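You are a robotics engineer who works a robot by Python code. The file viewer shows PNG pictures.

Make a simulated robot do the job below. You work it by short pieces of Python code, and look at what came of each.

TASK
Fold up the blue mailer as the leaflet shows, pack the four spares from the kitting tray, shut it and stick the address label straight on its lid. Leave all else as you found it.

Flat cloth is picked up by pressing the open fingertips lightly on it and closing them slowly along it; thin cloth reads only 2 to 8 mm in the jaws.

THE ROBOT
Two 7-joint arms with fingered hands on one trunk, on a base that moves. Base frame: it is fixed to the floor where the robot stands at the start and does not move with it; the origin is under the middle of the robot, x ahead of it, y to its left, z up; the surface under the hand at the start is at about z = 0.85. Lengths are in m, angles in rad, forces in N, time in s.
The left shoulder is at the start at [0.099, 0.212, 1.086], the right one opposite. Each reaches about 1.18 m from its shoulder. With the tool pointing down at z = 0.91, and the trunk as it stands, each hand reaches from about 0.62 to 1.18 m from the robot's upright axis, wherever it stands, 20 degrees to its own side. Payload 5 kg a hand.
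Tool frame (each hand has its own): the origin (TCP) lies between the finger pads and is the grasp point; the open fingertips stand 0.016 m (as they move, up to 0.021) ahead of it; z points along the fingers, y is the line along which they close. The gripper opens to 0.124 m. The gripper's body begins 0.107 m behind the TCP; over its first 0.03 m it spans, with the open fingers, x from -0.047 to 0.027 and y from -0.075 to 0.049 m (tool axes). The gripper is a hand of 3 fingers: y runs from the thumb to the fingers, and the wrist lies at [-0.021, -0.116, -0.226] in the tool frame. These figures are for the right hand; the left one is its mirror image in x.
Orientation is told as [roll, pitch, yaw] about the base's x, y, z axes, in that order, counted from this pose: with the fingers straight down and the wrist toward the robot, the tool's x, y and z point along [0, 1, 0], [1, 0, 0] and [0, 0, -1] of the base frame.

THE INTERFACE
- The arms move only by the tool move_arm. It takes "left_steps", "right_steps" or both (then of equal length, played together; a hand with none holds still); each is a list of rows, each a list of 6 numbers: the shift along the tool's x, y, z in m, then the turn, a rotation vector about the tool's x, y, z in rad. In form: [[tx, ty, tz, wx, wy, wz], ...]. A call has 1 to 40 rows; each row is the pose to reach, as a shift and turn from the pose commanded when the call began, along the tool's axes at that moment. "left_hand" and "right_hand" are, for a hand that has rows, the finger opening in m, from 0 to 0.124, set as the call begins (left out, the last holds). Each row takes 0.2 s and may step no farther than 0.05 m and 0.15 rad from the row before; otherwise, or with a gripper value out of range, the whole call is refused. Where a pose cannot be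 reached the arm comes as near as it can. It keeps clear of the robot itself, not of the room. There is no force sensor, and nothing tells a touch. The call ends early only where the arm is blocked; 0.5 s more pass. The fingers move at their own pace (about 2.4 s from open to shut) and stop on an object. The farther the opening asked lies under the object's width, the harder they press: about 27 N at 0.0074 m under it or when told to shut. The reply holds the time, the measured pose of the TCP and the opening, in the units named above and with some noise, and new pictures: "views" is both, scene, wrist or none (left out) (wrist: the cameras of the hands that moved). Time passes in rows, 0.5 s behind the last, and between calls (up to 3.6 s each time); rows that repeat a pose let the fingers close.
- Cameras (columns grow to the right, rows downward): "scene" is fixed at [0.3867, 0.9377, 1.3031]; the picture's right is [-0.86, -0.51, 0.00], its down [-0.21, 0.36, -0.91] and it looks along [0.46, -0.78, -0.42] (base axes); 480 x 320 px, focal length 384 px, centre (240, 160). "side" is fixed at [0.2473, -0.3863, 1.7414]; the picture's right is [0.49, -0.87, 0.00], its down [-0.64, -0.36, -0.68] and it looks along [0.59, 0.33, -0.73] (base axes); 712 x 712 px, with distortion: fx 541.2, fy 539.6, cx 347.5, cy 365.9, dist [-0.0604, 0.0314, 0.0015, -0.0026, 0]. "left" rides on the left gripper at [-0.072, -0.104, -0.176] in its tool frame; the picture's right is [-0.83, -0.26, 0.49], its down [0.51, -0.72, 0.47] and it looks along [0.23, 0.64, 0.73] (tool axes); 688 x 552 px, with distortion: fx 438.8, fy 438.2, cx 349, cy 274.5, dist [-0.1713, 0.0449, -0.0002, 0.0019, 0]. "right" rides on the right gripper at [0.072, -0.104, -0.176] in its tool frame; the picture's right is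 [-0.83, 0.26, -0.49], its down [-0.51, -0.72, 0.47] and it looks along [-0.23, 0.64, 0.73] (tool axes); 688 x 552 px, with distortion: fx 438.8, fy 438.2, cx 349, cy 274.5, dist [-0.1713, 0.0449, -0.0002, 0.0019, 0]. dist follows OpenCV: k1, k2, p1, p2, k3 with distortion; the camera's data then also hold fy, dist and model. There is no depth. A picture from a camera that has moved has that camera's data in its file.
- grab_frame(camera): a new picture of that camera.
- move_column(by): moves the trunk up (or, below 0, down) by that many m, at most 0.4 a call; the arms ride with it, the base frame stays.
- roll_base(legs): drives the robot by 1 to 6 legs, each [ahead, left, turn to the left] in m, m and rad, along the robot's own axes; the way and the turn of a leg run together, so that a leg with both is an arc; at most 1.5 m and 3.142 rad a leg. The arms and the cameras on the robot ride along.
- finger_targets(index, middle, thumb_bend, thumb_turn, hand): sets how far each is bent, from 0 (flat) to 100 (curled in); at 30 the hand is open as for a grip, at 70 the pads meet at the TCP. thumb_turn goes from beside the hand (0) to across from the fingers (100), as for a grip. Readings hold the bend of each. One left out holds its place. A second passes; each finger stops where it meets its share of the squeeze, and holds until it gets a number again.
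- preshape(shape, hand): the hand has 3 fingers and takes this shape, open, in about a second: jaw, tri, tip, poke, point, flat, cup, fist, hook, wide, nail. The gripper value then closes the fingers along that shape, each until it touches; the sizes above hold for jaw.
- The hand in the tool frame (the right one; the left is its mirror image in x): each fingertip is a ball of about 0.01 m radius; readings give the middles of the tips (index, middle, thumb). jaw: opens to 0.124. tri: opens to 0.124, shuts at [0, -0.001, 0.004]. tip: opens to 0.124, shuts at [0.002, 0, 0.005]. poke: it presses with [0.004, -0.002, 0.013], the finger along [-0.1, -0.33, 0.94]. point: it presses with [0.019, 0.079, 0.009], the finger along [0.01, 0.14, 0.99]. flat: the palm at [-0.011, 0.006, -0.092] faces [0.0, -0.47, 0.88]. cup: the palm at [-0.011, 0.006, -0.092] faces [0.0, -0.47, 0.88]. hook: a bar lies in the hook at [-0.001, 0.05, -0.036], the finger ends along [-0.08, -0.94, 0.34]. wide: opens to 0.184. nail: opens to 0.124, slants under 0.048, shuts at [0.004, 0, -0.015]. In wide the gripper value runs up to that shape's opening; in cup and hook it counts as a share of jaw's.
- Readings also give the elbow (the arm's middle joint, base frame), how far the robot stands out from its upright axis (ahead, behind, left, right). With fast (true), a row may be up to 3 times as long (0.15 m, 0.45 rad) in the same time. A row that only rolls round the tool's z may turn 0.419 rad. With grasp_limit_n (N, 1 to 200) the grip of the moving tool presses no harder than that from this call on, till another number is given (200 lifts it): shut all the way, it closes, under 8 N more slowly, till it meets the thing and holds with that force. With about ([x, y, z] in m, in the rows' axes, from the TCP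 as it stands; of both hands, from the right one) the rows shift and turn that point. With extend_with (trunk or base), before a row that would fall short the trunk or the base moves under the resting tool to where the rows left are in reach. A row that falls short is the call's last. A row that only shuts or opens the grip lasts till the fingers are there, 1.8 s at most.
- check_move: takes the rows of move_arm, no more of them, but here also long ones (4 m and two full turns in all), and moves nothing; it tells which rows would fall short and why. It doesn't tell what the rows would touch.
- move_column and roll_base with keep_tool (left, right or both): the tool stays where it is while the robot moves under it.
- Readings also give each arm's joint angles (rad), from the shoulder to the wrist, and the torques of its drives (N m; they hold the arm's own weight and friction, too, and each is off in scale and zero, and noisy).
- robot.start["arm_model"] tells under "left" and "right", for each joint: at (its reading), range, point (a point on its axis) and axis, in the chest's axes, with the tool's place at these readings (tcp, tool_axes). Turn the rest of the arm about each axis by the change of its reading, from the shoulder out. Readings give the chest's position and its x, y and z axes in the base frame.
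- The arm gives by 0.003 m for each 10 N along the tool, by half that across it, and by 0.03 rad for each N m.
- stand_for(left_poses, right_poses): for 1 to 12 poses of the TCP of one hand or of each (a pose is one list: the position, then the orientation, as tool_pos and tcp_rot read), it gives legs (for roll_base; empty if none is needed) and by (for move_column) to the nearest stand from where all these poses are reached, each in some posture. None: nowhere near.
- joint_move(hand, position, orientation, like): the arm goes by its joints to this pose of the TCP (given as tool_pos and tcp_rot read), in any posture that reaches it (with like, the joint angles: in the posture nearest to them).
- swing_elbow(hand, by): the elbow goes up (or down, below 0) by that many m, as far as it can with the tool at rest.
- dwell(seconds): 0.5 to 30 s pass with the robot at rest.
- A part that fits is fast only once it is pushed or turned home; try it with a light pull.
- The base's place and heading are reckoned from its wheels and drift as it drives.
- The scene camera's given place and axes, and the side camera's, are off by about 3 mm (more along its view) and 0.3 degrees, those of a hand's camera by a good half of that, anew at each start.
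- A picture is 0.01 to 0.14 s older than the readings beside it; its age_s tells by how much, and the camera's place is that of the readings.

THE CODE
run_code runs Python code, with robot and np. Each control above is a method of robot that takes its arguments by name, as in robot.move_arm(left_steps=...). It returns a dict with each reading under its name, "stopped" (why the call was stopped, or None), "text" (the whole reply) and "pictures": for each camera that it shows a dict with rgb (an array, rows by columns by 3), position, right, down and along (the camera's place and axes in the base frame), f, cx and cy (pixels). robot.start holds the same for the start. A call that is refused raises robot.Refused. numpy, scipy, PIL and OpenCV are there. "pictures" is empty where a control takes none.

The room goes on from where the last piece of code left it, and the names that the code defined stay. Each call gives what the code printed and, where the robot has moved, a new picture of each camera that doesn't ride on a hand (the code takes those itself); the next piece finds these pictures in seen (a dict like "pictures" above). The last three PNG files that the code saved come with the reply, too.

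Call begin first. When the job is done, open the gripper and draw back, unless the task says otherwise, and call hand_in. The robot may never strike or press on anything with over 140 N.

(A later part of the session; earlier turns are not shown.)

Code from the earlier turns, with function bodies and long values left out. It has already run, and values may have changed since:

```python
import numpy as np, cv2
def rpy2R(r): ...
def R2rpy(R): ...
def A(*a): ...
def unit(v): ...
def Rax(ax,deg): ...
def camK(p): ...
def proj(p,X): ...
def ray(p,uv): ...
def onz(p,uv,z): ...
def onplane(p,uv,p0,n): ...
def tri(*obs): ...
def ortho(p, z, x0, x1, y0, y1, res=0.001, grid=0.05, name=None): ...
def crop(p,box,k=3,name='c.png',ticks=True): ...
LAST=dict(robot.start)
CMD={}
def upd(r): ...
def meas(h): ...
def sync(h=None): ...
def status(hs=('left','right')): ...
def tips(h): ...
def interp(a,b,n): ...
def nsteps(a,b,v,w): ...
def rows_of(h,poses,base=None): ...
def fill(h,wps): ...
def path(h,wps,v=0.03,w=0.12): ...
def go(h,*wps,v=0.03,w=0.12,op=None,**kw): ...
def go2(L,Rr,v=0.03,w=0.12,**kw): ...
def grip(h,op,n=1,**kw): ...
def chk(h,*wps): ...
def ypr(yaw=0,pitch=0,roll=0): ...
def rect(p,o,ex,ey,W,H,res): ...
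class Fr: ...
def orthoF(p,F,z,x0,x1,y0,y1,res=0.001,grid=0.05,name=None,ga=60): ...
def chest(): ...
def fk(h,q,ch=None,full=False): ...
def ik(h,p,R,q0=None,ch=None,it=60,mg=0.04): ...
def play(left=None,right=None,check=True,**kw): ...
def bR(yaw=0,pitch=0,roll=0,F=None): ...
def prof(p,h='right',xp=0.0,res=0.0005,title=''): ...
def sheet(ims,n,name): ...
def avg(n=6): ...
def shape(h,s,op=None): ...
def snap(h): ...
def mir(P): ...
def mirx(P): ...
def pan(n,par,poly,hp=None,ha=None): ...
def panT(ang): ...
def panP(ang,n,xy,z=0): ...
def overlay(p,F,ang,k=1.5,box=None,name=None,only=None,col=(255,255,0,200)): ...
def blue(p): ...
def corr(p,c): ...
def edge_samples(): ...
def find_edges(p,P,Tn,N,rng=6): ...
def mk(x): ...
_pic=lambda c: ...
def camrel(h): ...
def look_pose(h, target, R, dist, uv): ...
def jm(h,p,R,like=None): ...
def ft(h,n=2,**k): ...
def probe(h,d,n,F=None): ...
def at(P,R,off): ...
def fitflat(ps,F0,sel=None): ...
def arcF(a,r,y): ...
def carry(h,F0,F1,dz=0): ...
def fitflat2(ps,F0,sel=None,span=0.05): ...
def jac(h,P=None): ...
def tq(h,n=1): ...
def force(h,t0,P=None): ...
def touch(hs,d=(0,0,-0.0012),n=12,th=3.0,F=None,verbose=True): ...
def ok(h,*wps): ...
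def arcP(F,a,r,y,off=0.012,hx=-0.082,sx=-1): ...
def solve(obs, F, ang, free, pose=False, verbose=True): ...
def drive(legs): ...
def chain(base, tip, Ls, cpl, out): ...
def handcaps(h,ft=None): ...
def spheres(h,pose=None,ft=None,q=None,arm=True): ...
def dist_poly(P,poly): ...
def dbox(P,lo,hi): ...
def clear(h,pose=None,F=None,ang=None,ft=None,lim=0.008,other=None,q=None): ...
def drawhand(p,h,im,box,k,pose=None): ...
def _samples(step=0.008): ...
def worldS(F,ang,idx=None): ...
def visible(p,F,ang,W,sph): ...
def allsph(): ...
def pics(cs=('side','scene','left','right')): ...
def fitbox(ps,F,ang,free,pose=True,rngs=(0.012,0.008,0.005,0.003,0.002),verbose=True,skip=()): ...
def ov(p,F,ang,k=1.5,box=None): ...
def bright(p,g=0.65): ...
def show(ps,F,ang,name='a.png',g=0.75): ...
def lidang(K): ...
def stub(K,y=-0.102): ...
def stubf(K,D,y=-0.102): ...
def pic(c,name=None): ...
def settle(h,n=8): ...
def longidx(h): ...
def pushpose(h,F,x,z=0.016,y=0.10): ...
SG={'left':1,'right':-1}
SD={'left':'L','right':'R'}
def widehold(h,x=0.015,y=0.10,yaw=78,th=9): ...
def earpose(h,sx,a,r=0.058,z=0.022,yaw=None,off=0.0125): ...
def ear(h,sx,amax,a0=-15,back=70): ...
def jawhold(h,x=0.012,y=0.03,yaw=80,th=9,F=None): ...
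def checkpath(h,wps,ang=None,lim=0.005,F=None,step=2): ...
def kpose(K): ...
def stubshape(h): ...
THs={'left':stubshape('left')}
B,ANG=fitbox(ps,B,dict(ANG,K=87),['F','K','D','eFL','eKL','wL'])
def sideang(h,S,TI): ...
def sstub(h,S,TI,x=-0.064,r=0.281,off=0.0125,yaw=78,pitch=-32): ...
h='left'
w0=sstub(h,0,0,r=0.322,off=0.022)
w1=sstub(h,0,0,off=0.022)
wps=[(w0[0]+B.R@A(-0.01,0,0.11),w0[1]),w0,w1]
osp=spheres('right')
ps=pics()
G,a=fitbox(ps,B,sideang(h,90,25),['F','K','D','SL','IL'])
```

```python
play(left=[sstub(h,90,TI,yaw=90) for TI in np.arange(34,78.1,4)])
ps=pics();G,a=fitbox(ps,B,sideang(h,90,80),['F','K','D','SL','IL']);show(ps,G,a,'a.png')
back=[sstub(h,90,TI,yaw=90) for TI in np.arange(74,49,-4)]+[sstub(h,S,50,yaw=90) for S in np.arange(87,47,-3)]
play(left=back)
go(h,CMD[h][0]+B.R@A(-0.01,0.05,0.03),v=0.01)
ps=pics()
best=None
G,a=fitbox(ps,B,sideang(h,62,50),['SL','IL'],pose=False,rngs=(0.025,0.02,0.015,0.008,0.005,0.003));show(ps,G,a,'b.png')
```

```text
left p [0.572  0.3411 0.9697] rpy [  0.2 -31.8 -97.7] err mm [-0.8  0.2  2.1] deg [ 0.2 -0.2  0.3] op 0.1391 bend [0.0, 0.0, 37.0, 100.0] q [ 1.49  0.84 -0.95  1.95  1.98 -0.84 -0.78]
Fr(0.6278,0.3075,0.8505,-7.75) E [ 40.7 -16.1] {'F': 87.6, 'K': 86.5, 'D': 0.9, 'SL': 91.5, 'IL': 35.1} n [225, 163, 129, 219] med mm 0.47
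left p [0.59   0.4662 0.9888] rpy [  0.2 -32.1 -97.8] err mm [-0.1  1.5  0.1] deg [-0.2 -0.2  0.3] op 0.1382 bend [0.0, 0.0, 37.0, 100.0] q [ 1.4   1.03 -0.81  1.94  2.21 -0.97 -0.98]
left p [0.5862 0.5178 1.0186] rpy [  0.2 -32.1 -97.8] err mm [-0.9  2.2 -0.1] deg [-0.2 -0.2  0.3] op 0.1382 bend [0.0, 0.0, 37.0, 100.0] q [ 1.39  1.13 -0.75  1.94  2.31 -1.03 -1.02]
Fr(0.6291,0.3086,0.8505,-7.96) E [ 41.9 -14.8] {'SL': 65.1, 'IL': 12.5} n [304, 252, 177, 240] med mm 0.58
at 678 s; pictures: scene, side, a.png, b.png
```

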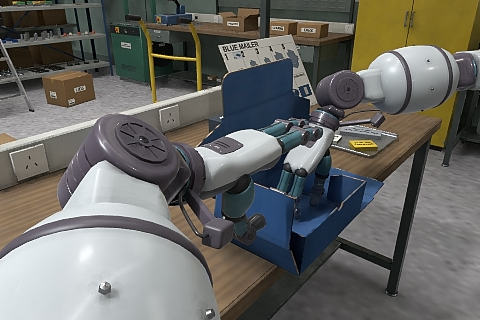

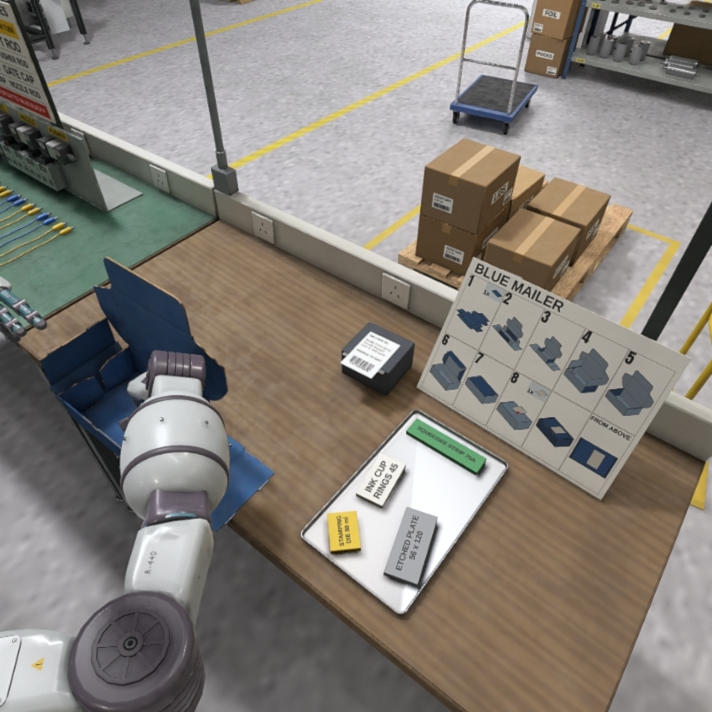

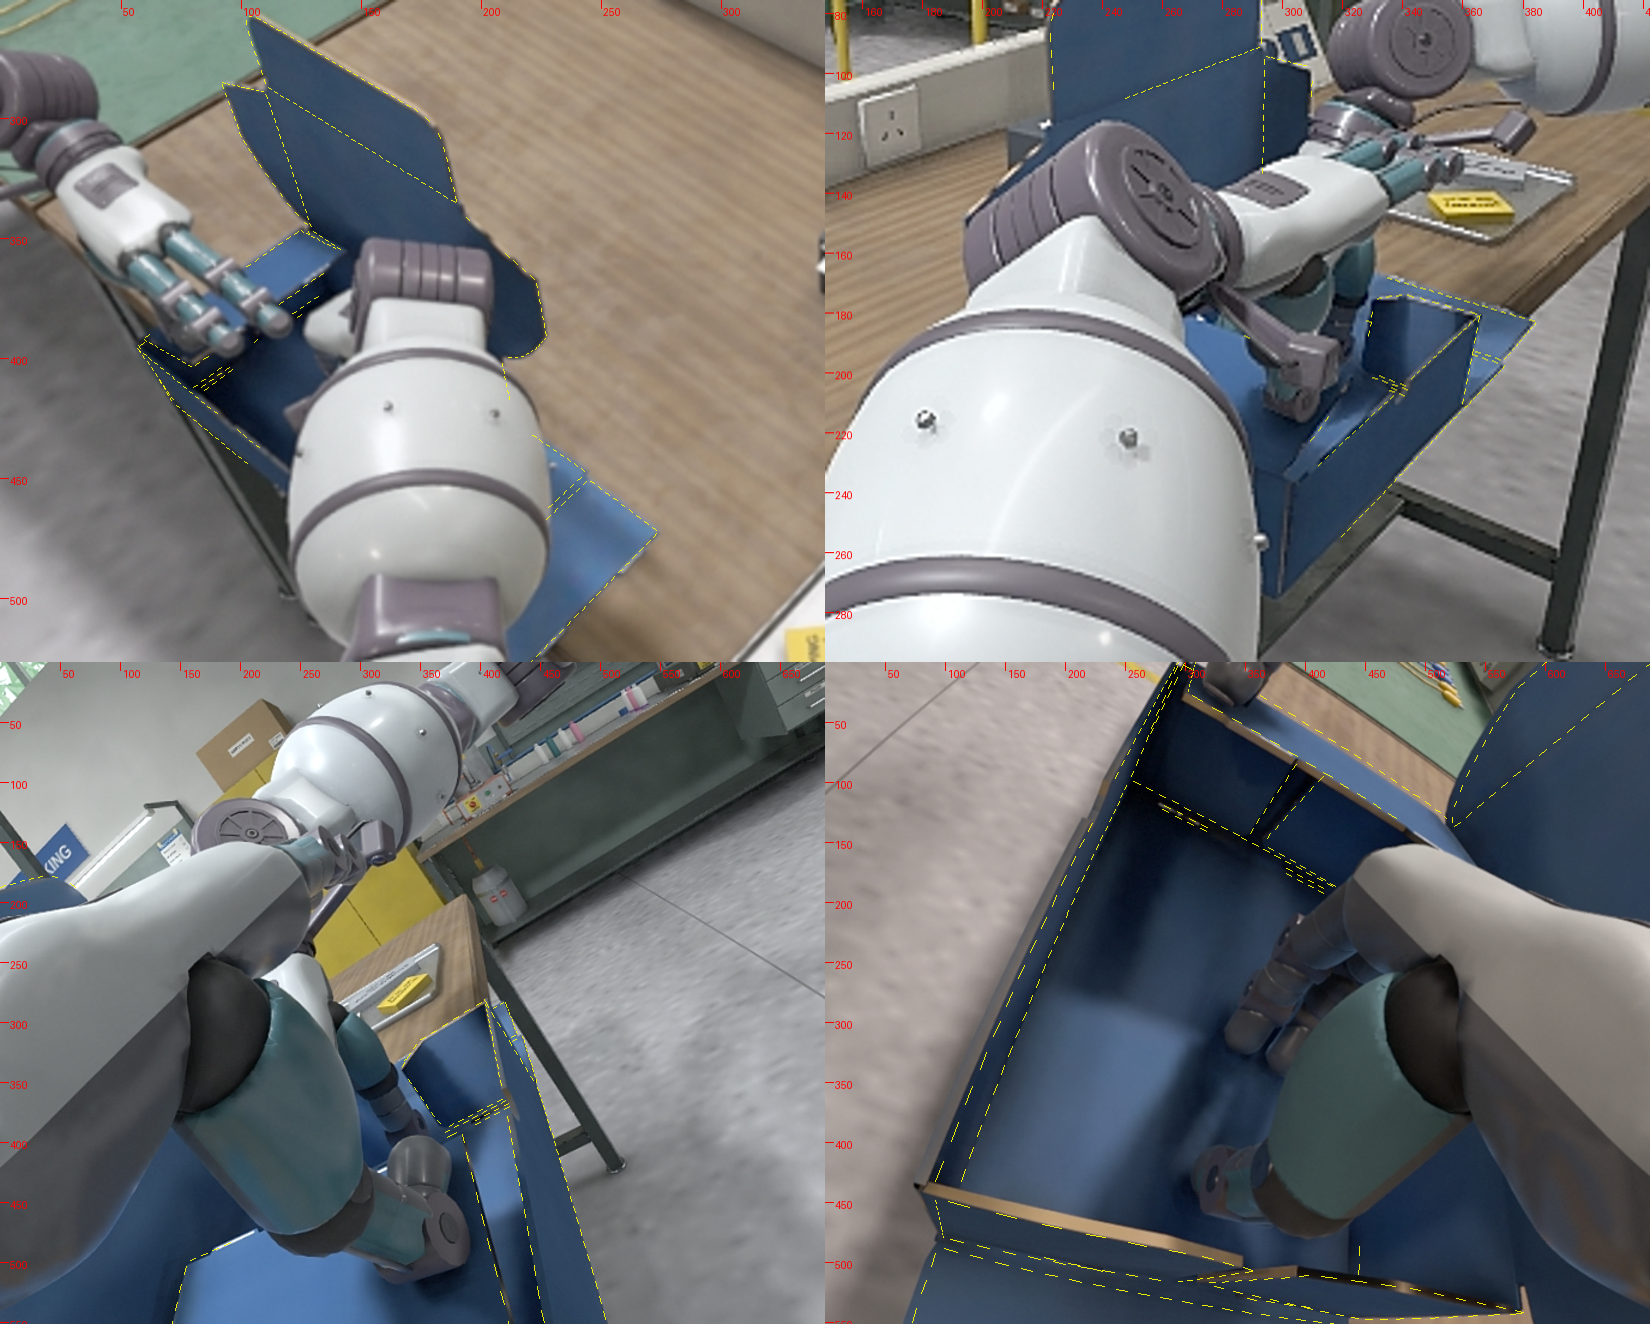

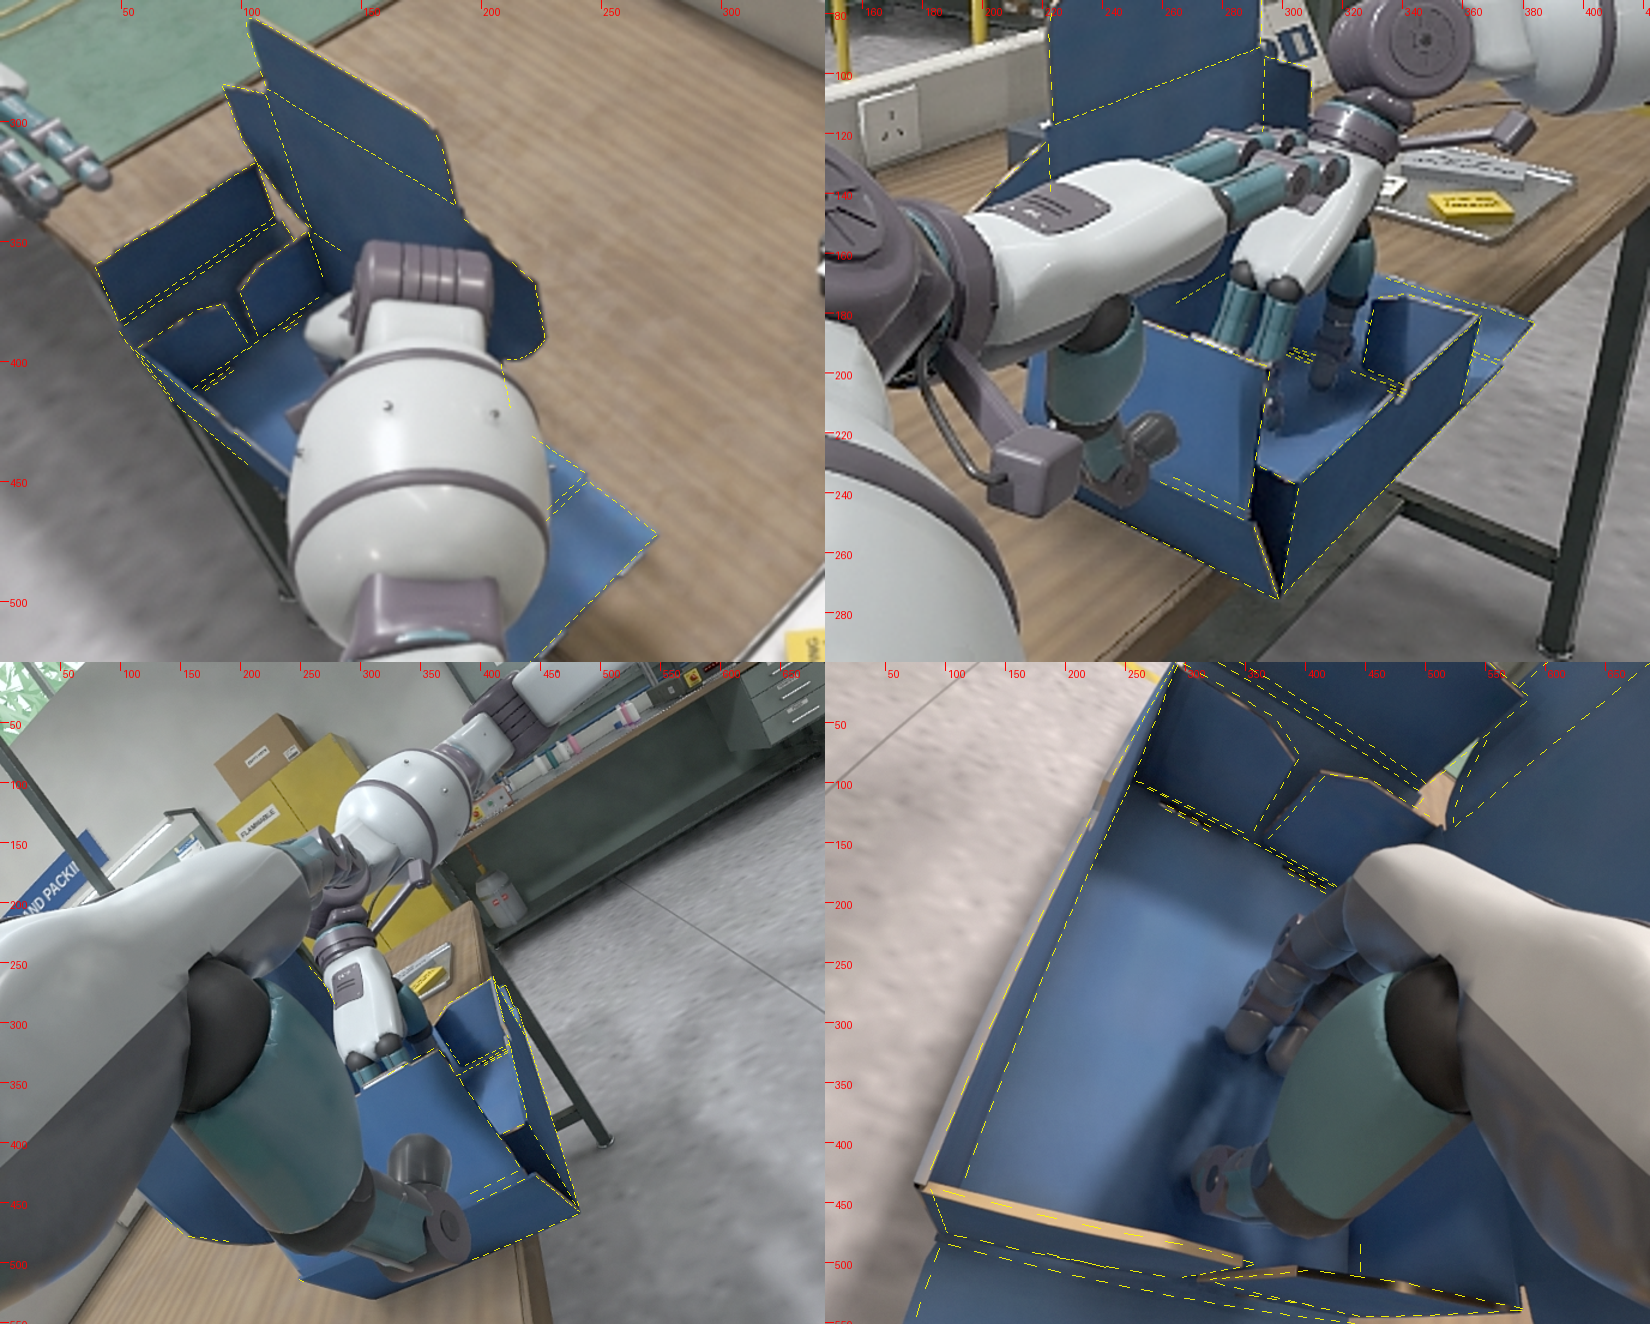

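```python
ANG=sideang('left',65,37.5)
go(h,CMD[h][0]+B.R@A(0.0,0.04,0.03),quiet=True)
shape(h,'jaw',0.063);upd(robot.dwell(seconds=2));settle(h);print(LAST['left_fingertips'],LAST['left_opening'])
def jawft(h,op):
    m=A(1,1,1) if h=='right' else A(-1,1,1);y=op/2+0.0095
    return np.array([[0.0085,y,0.005],[-0.016,y,0.005],[0,-y,0.004]])*m
def rollpose(h,S,TI,x=-0.012,r=0.274,off=0.013):
    sg=SG[h];Pf=panP(sideang(h,S,TI),'I'+SD[h],(x,sg*r),-off)
    if TI<=90: pitch=-20;op=0.063
    else:
        pitch=-20*max(0,1-(TI-90)/45);op=(0.1408-abs(Pf[1]))/np.cos(np.radians(pitch))-0.019
    R_=bR(-sg*90,pitch,F=B);f=jawft(h,op)
    return at(B.w(Pf),R_,f[:2].mean(0)),op
osp=spheres('right')
for S,TI in ((55,37),(65,37),(78,37),(90,37),(90,60),(90,75),(90,90),(90,110),(90,135),(90,160),(90,180)):
    w,op=rollpose(h,S,TI);print(S,TI,round(op,4),(B.l(w[0]+w[1]@jawft(h,op)[2])*1000).round(0),clear(h,w,B,sideang(h,max(S,65),TI),ft=jawft(h,op),other=osp,lim=0.008))
print(ok(h,*[rollpose(h,S,TI)[0] for S,TI in ((55,37),(90,37),(90,90),(90,135),(90,180))]))
```

```text
[[-0.009, 0.0414, 0.0045], [0.0165, 0.0413, 0.0054], [-0.0006, -0.0425, 0.0042]] 0.0626
55 37 0.063 [-16. 265. 106.] 
65 37 0.063 [-16. 241. 115.] IL:i2 4,i3 1,m2 -3,m3 -3
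78 37 0.063 [-16. 209. 119.] IL:i3 1,m2 2,m3 1
90 37 0.063 [-16. 179. 117.] IL:i3 1,m2 6,m3 1
90 60 0.063 [-16. 158. 102.] IL:i3 1,m3 1
90 75 0.063 [-16. 148.  89.] IL:i3 1,m3 1
90 90 0.063 [-16. 142.  73.] SL:t3 2 | TL:t3 6 | IL:i3 1,m3 1
90 110 0.06 [-16. 141.  65.] eFL:t3 8 | SL:t3 0 | IL:i3 1,m3 1
90 135 0.0504 [-16. 141.  54.] eFL:t3 7 | SL:t3 0 | IL:i3 1,m3 1
90 160 0.0324 [-16. 141.  35.] eFL:t3 7 | SL:t3 0 | IL:i3 1,m3 1
90 180 0.0133 [-16. 141.  25.] eKL:m3 4 | eFL:i2 8,i3 3,m3 4,t3 7 | SL:t3 0 | IL:i2 6,i3 1,m3 1
OK
at 685 s; pictures: scene, side
```

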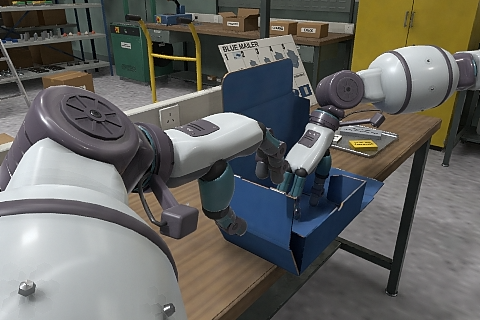

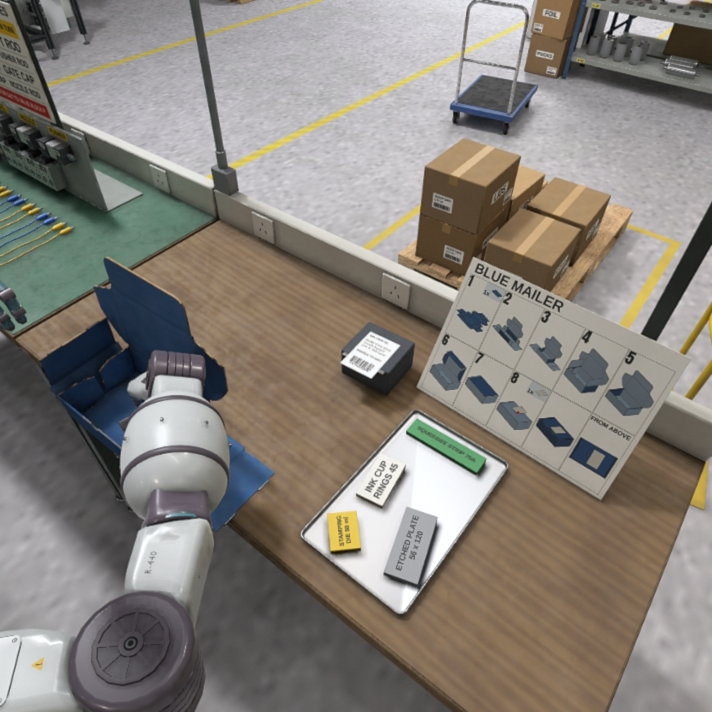

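```python
w=rollpose(h,52,37)[0]
wps=[(w[0]+B.R@A(0,0.02,0.02),w[1]),w];assert checkpath(h,wps)
go(h,*wps,quiet=True)
play(left=[rollpose(h,S,37)[0] for S in np.arange(55,90.1,2.5)]+[rollpose(h,90,TI)[0] for TI in np.arange(42,90.1,4)])
def rollstep(h,TIs):
    for TI in TIs:
        w,op=rollpose(h,90,TI);play(**{h:interp(CMD[h],w,2),h[0]+'o':op},quiet=True)
        print(TI,round(op,4),LAST[h+'_opening'],(B.l(tips(h))*1000).round(1).tolist())
rollstep(h,(100,110))
ps=pics();G,a=fitbox(ps,B,sideang(h,90,110),['F','K','D','SL','IL']);show(ps,G,a,'a.png')
```

```text
left p [0.6273 0.4152 0.9437] rpy [  0.2 -20.3 -98.1] err mm [-0.8  0.3  1.9] deg [-0.4 -0.2 -0.1] op 0.063 bend [50.0, 50.0, 50.0, 100.0] q [ 1.54  0.88 -0.95  1.83  1.94 -1.06 -0.82]
100 0.0616 0.0628 [[-24.1, 62.1, 91.2], [1.0, 62.0, 91.3], [-16.0, 143.0, 69.8]]
110 0.06 0.0589 [[-23.6, 63.0, 79.8], [-0.1, 63.3, 81.3], [-16.2, 140.8, 65.6]]
Fr(0.6283,0.3084,0.8505,-7.75) E [ 41. -15.] {'F': 88.0, 'K': 85.9, 'D': 1.8, 'SL': 91.0, 'IL': 51.6} n [227, 219, 184, 189] med mm 0.49
at 694 s; pictures: scene, side, a.png
```

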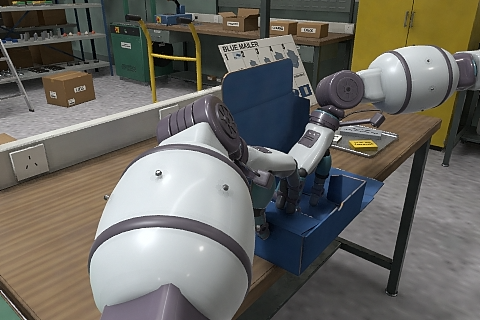

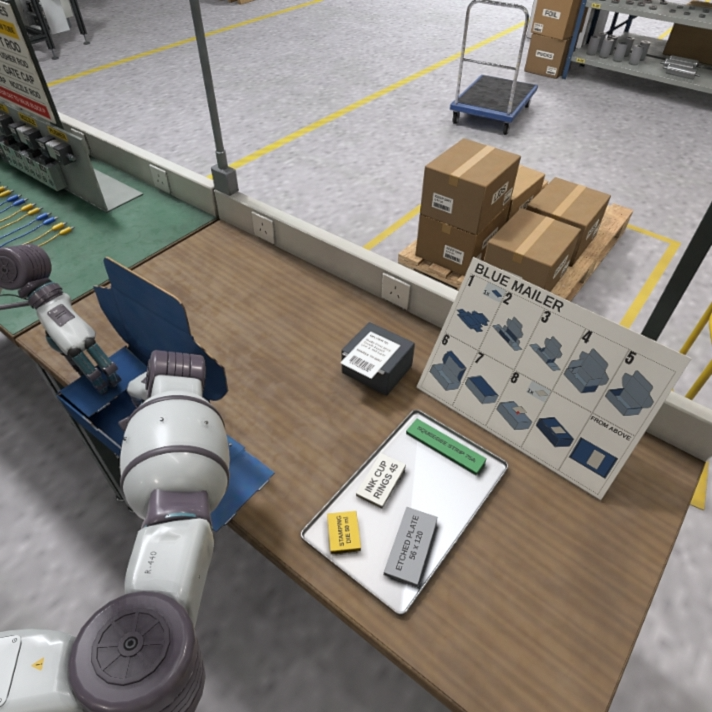

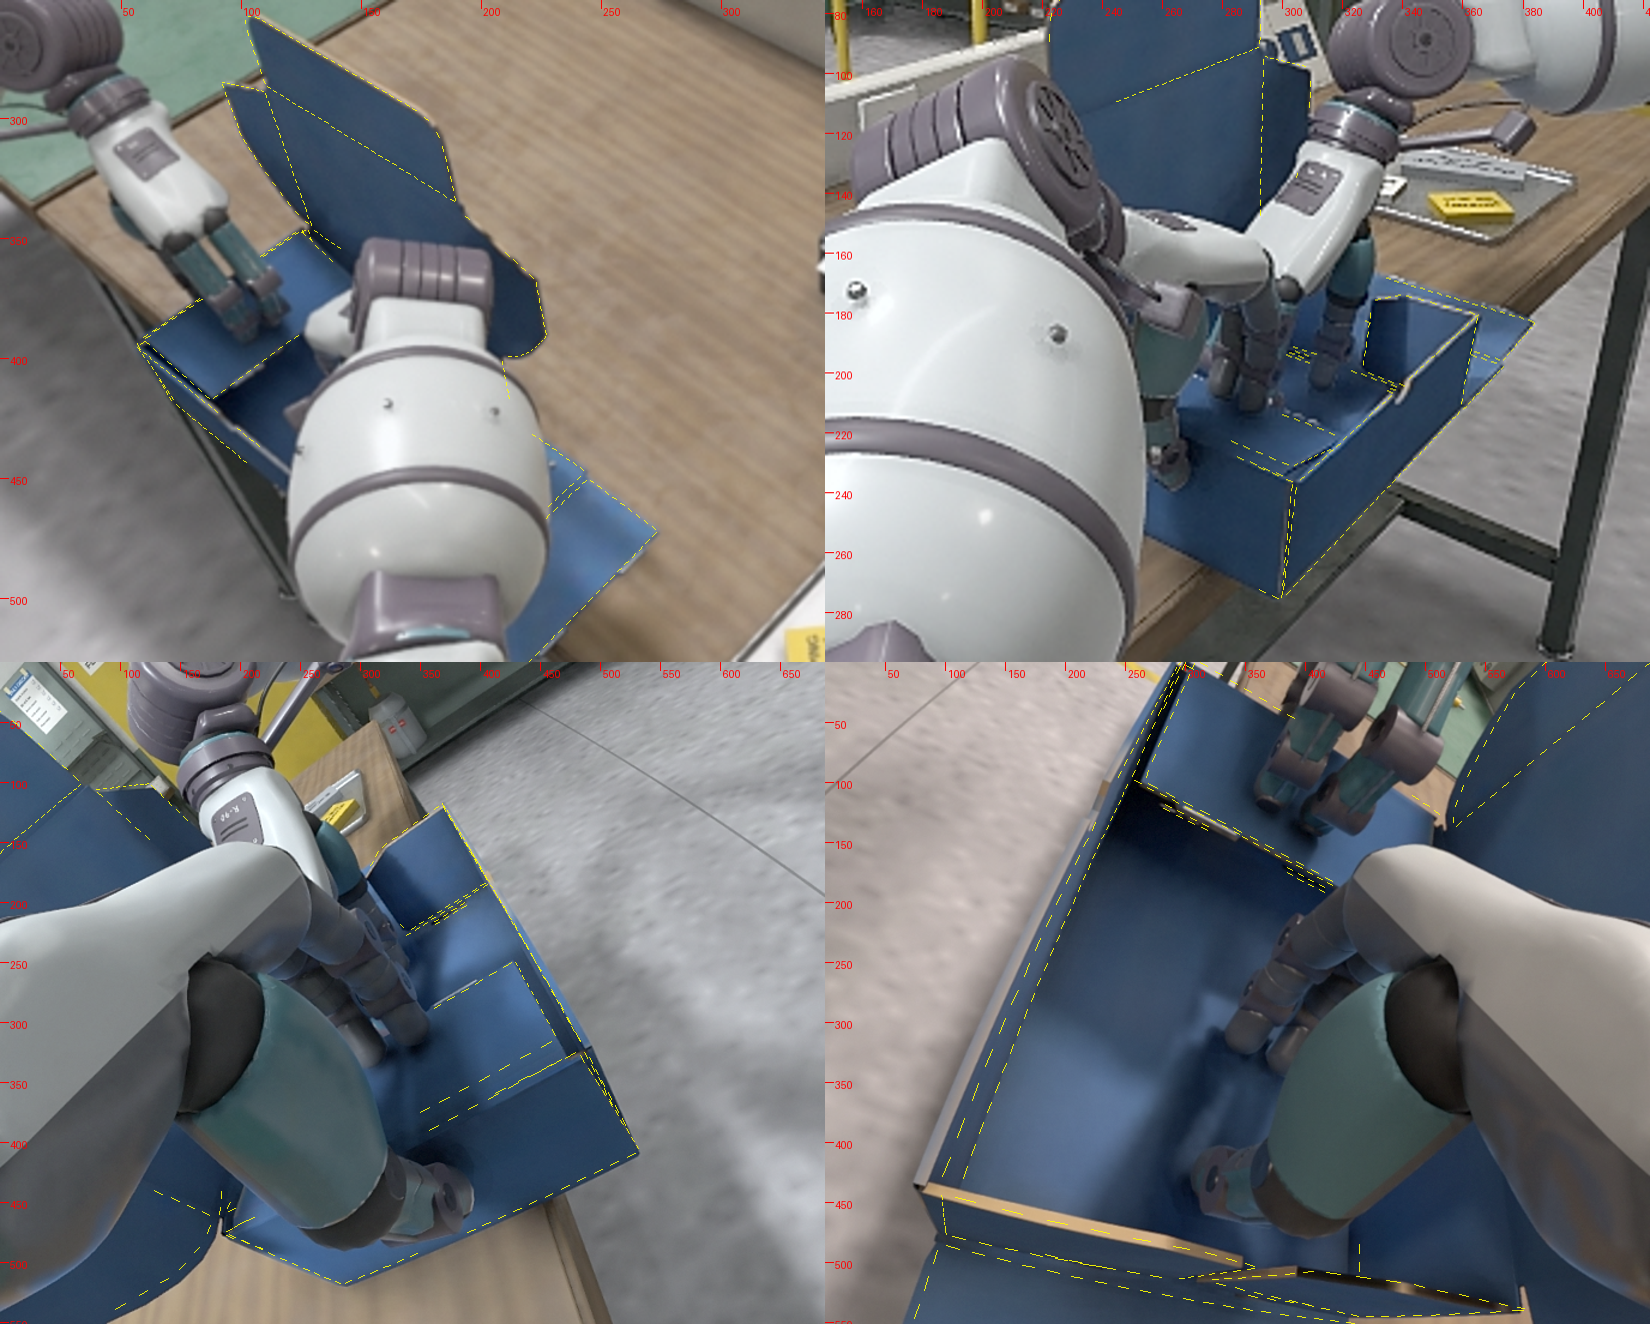

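```python
rollstep(h,(120,130,140,150,160))
ps=pics();G,a=fitbox(ps,B,sideang(h,90,160),['F','K','D','SL','IL']);show(ps,G,a,'a.png')
crop(bright(ps[3]),(200,0,520,240),4,'b.png')
```

```text
120 0.0571 0.0574 [[-23.8, 64.2, 69.4], [0.7, 65.4, 69.6], [-15.2, 142.6, 61.8]]
130 0.0529 0.0536 [[-23.7, 69.8, 60.0], [0.7, 68.1, 60.7], [-15.9, 142.8, 57.9]]
140 0.0475 0.0482 [[-25.2, 77.0, 51.8], [-1.2, 74.1, 51.9], [-16.8, 143.6, 51.9]]
150 0.0406 0.041 [[-25.5, 82.6, 41.9], [-1.0, 81.0, 43.1], [-18.1, 137.7, 43.3]]
160 0.0324 0.033 [[-24.6, 94.3, 35.4], [-0.5, 91.3, 35.2], [-17.1, 137.5, 38.1]]
Fr(0.6284,0.3078,0.8505,-7.69) E [ 41.3 -15.6] {'F': 86.7, 'K': 86.2, 'D': 1.5, 'SL': 89.2, 'IL': 71.7} n [234, 209, 142, 178] med mm 0.46
at 699 s; pictures: scene, side, a.png, b.png
```

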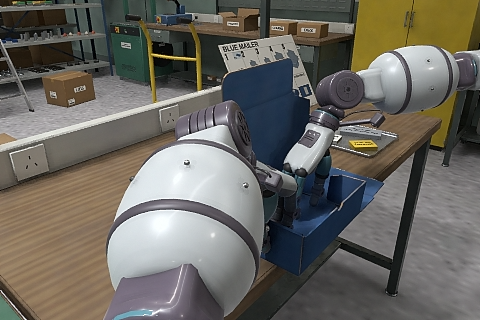

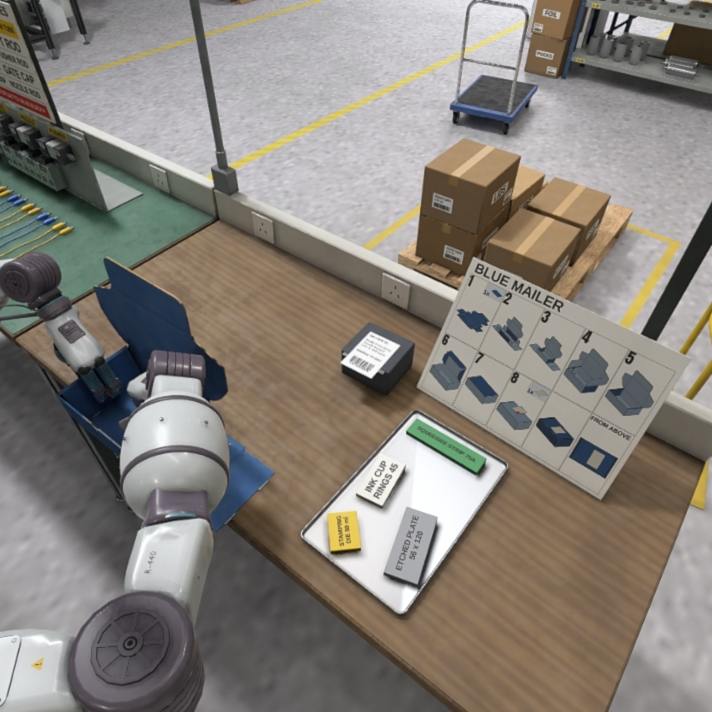

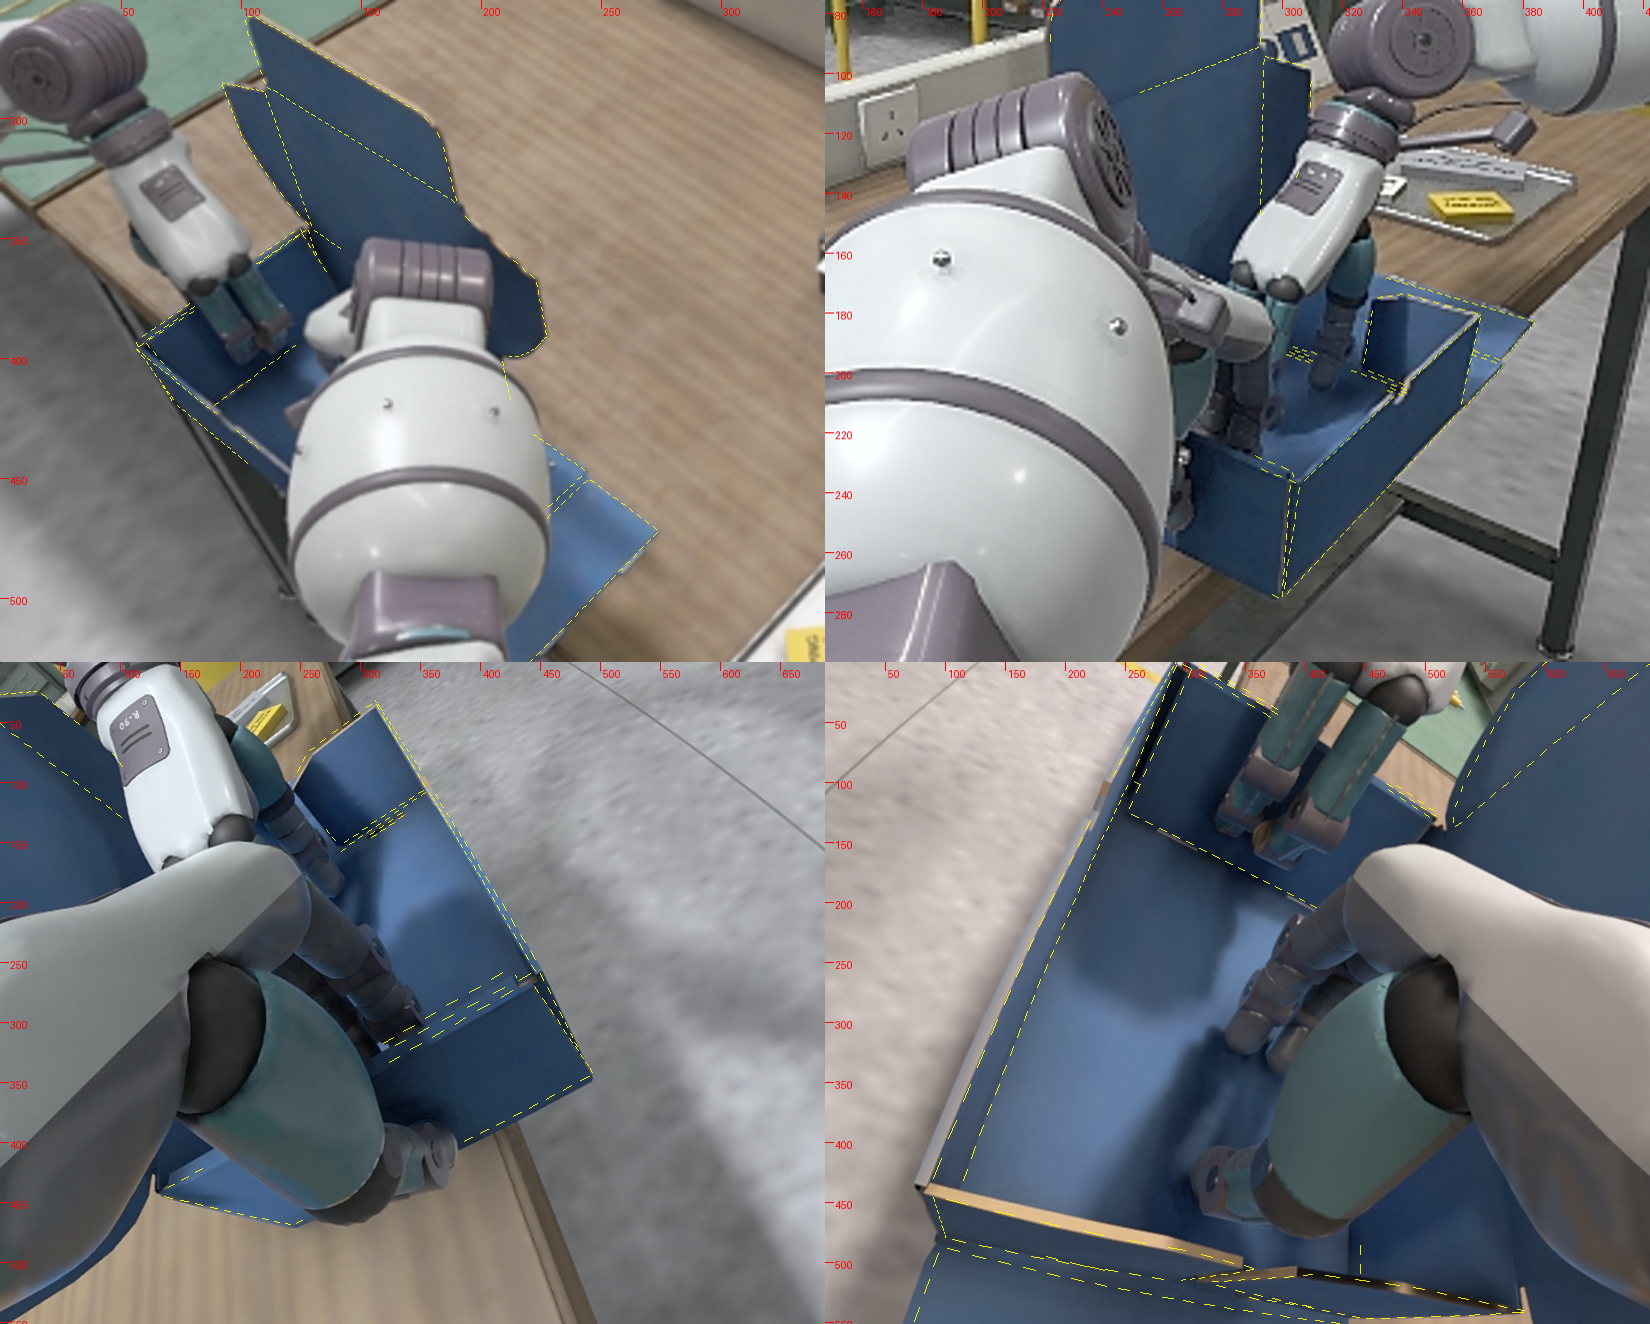

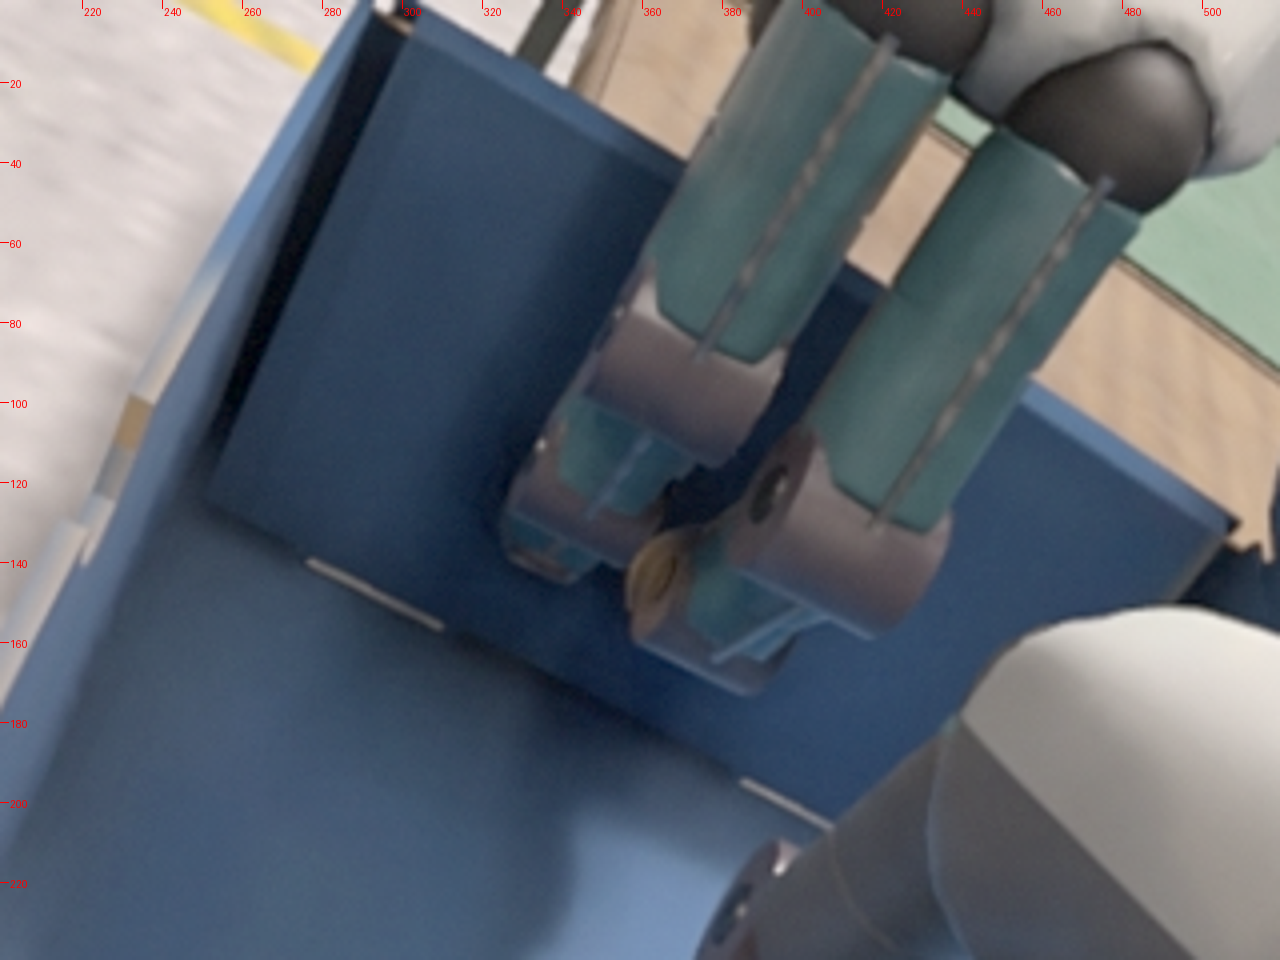

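```python
rollstep(h,(168,175,180))
c1=crop(bright(pic('right')),(200,0,520,240),2.7,None)
grip(h,0.004,n=5);print((B.l(tips(h))*1000).round(1).tolist())
ps=pics();G,a=fitbox(ps,B,sideang(h,90,178),['F','K','D','SL','IL']);show(ps,G,a,'a.png')
sheet([c1,crop(bright(ps[3]),(200,0,520,240),2.7,None)],2,'b.png')
```

```text
168 0.0251 0.0259 [[-26.3, 97.2, 34.5], [-0.5, 96.5, 35.2], [-16.1, 137.8, 36.6]]
175 0.0183 0.0241 [[-24.1, 98.6, 35.3], [-2.1, 96.8, 34.7], [-16.9, 136.3, 35.7]]
180 0.0133 0.0238 [[-25.7, 98.1, 34.2], [-0.1, 98.1, 35.4], [-16.7, 136.7, 35.6]]
left p [0.6295 0.4297 0.8889] rpy [  0.1  -0.6 -97.9] err mm [-1.3 -4.5  8.9] deg [-0.6  0.   0.1] op 0.0237 bend [63.0, 63.0, 63.0, 100.0] q [ 1.66  0.83 -1.12  1.83  1.69 -1.21 -0.65]
[[-25.7, 98.2, 34.2], [-0.1, 98.2, 35.4], [-16.7, 136.8, 35.6]]
Fr(0.6283,0.3077,0.8505,-7.72) E [ 41.2 -15.8] {'F': 86.7, 'K': 86.2, 'D': 1.5, 'SL': 87.9, 'IL': 90.8} n [235, 210, 147, 168] med mm 0.47
at 702 s; pictures: scene, side, a.png, b.png
```

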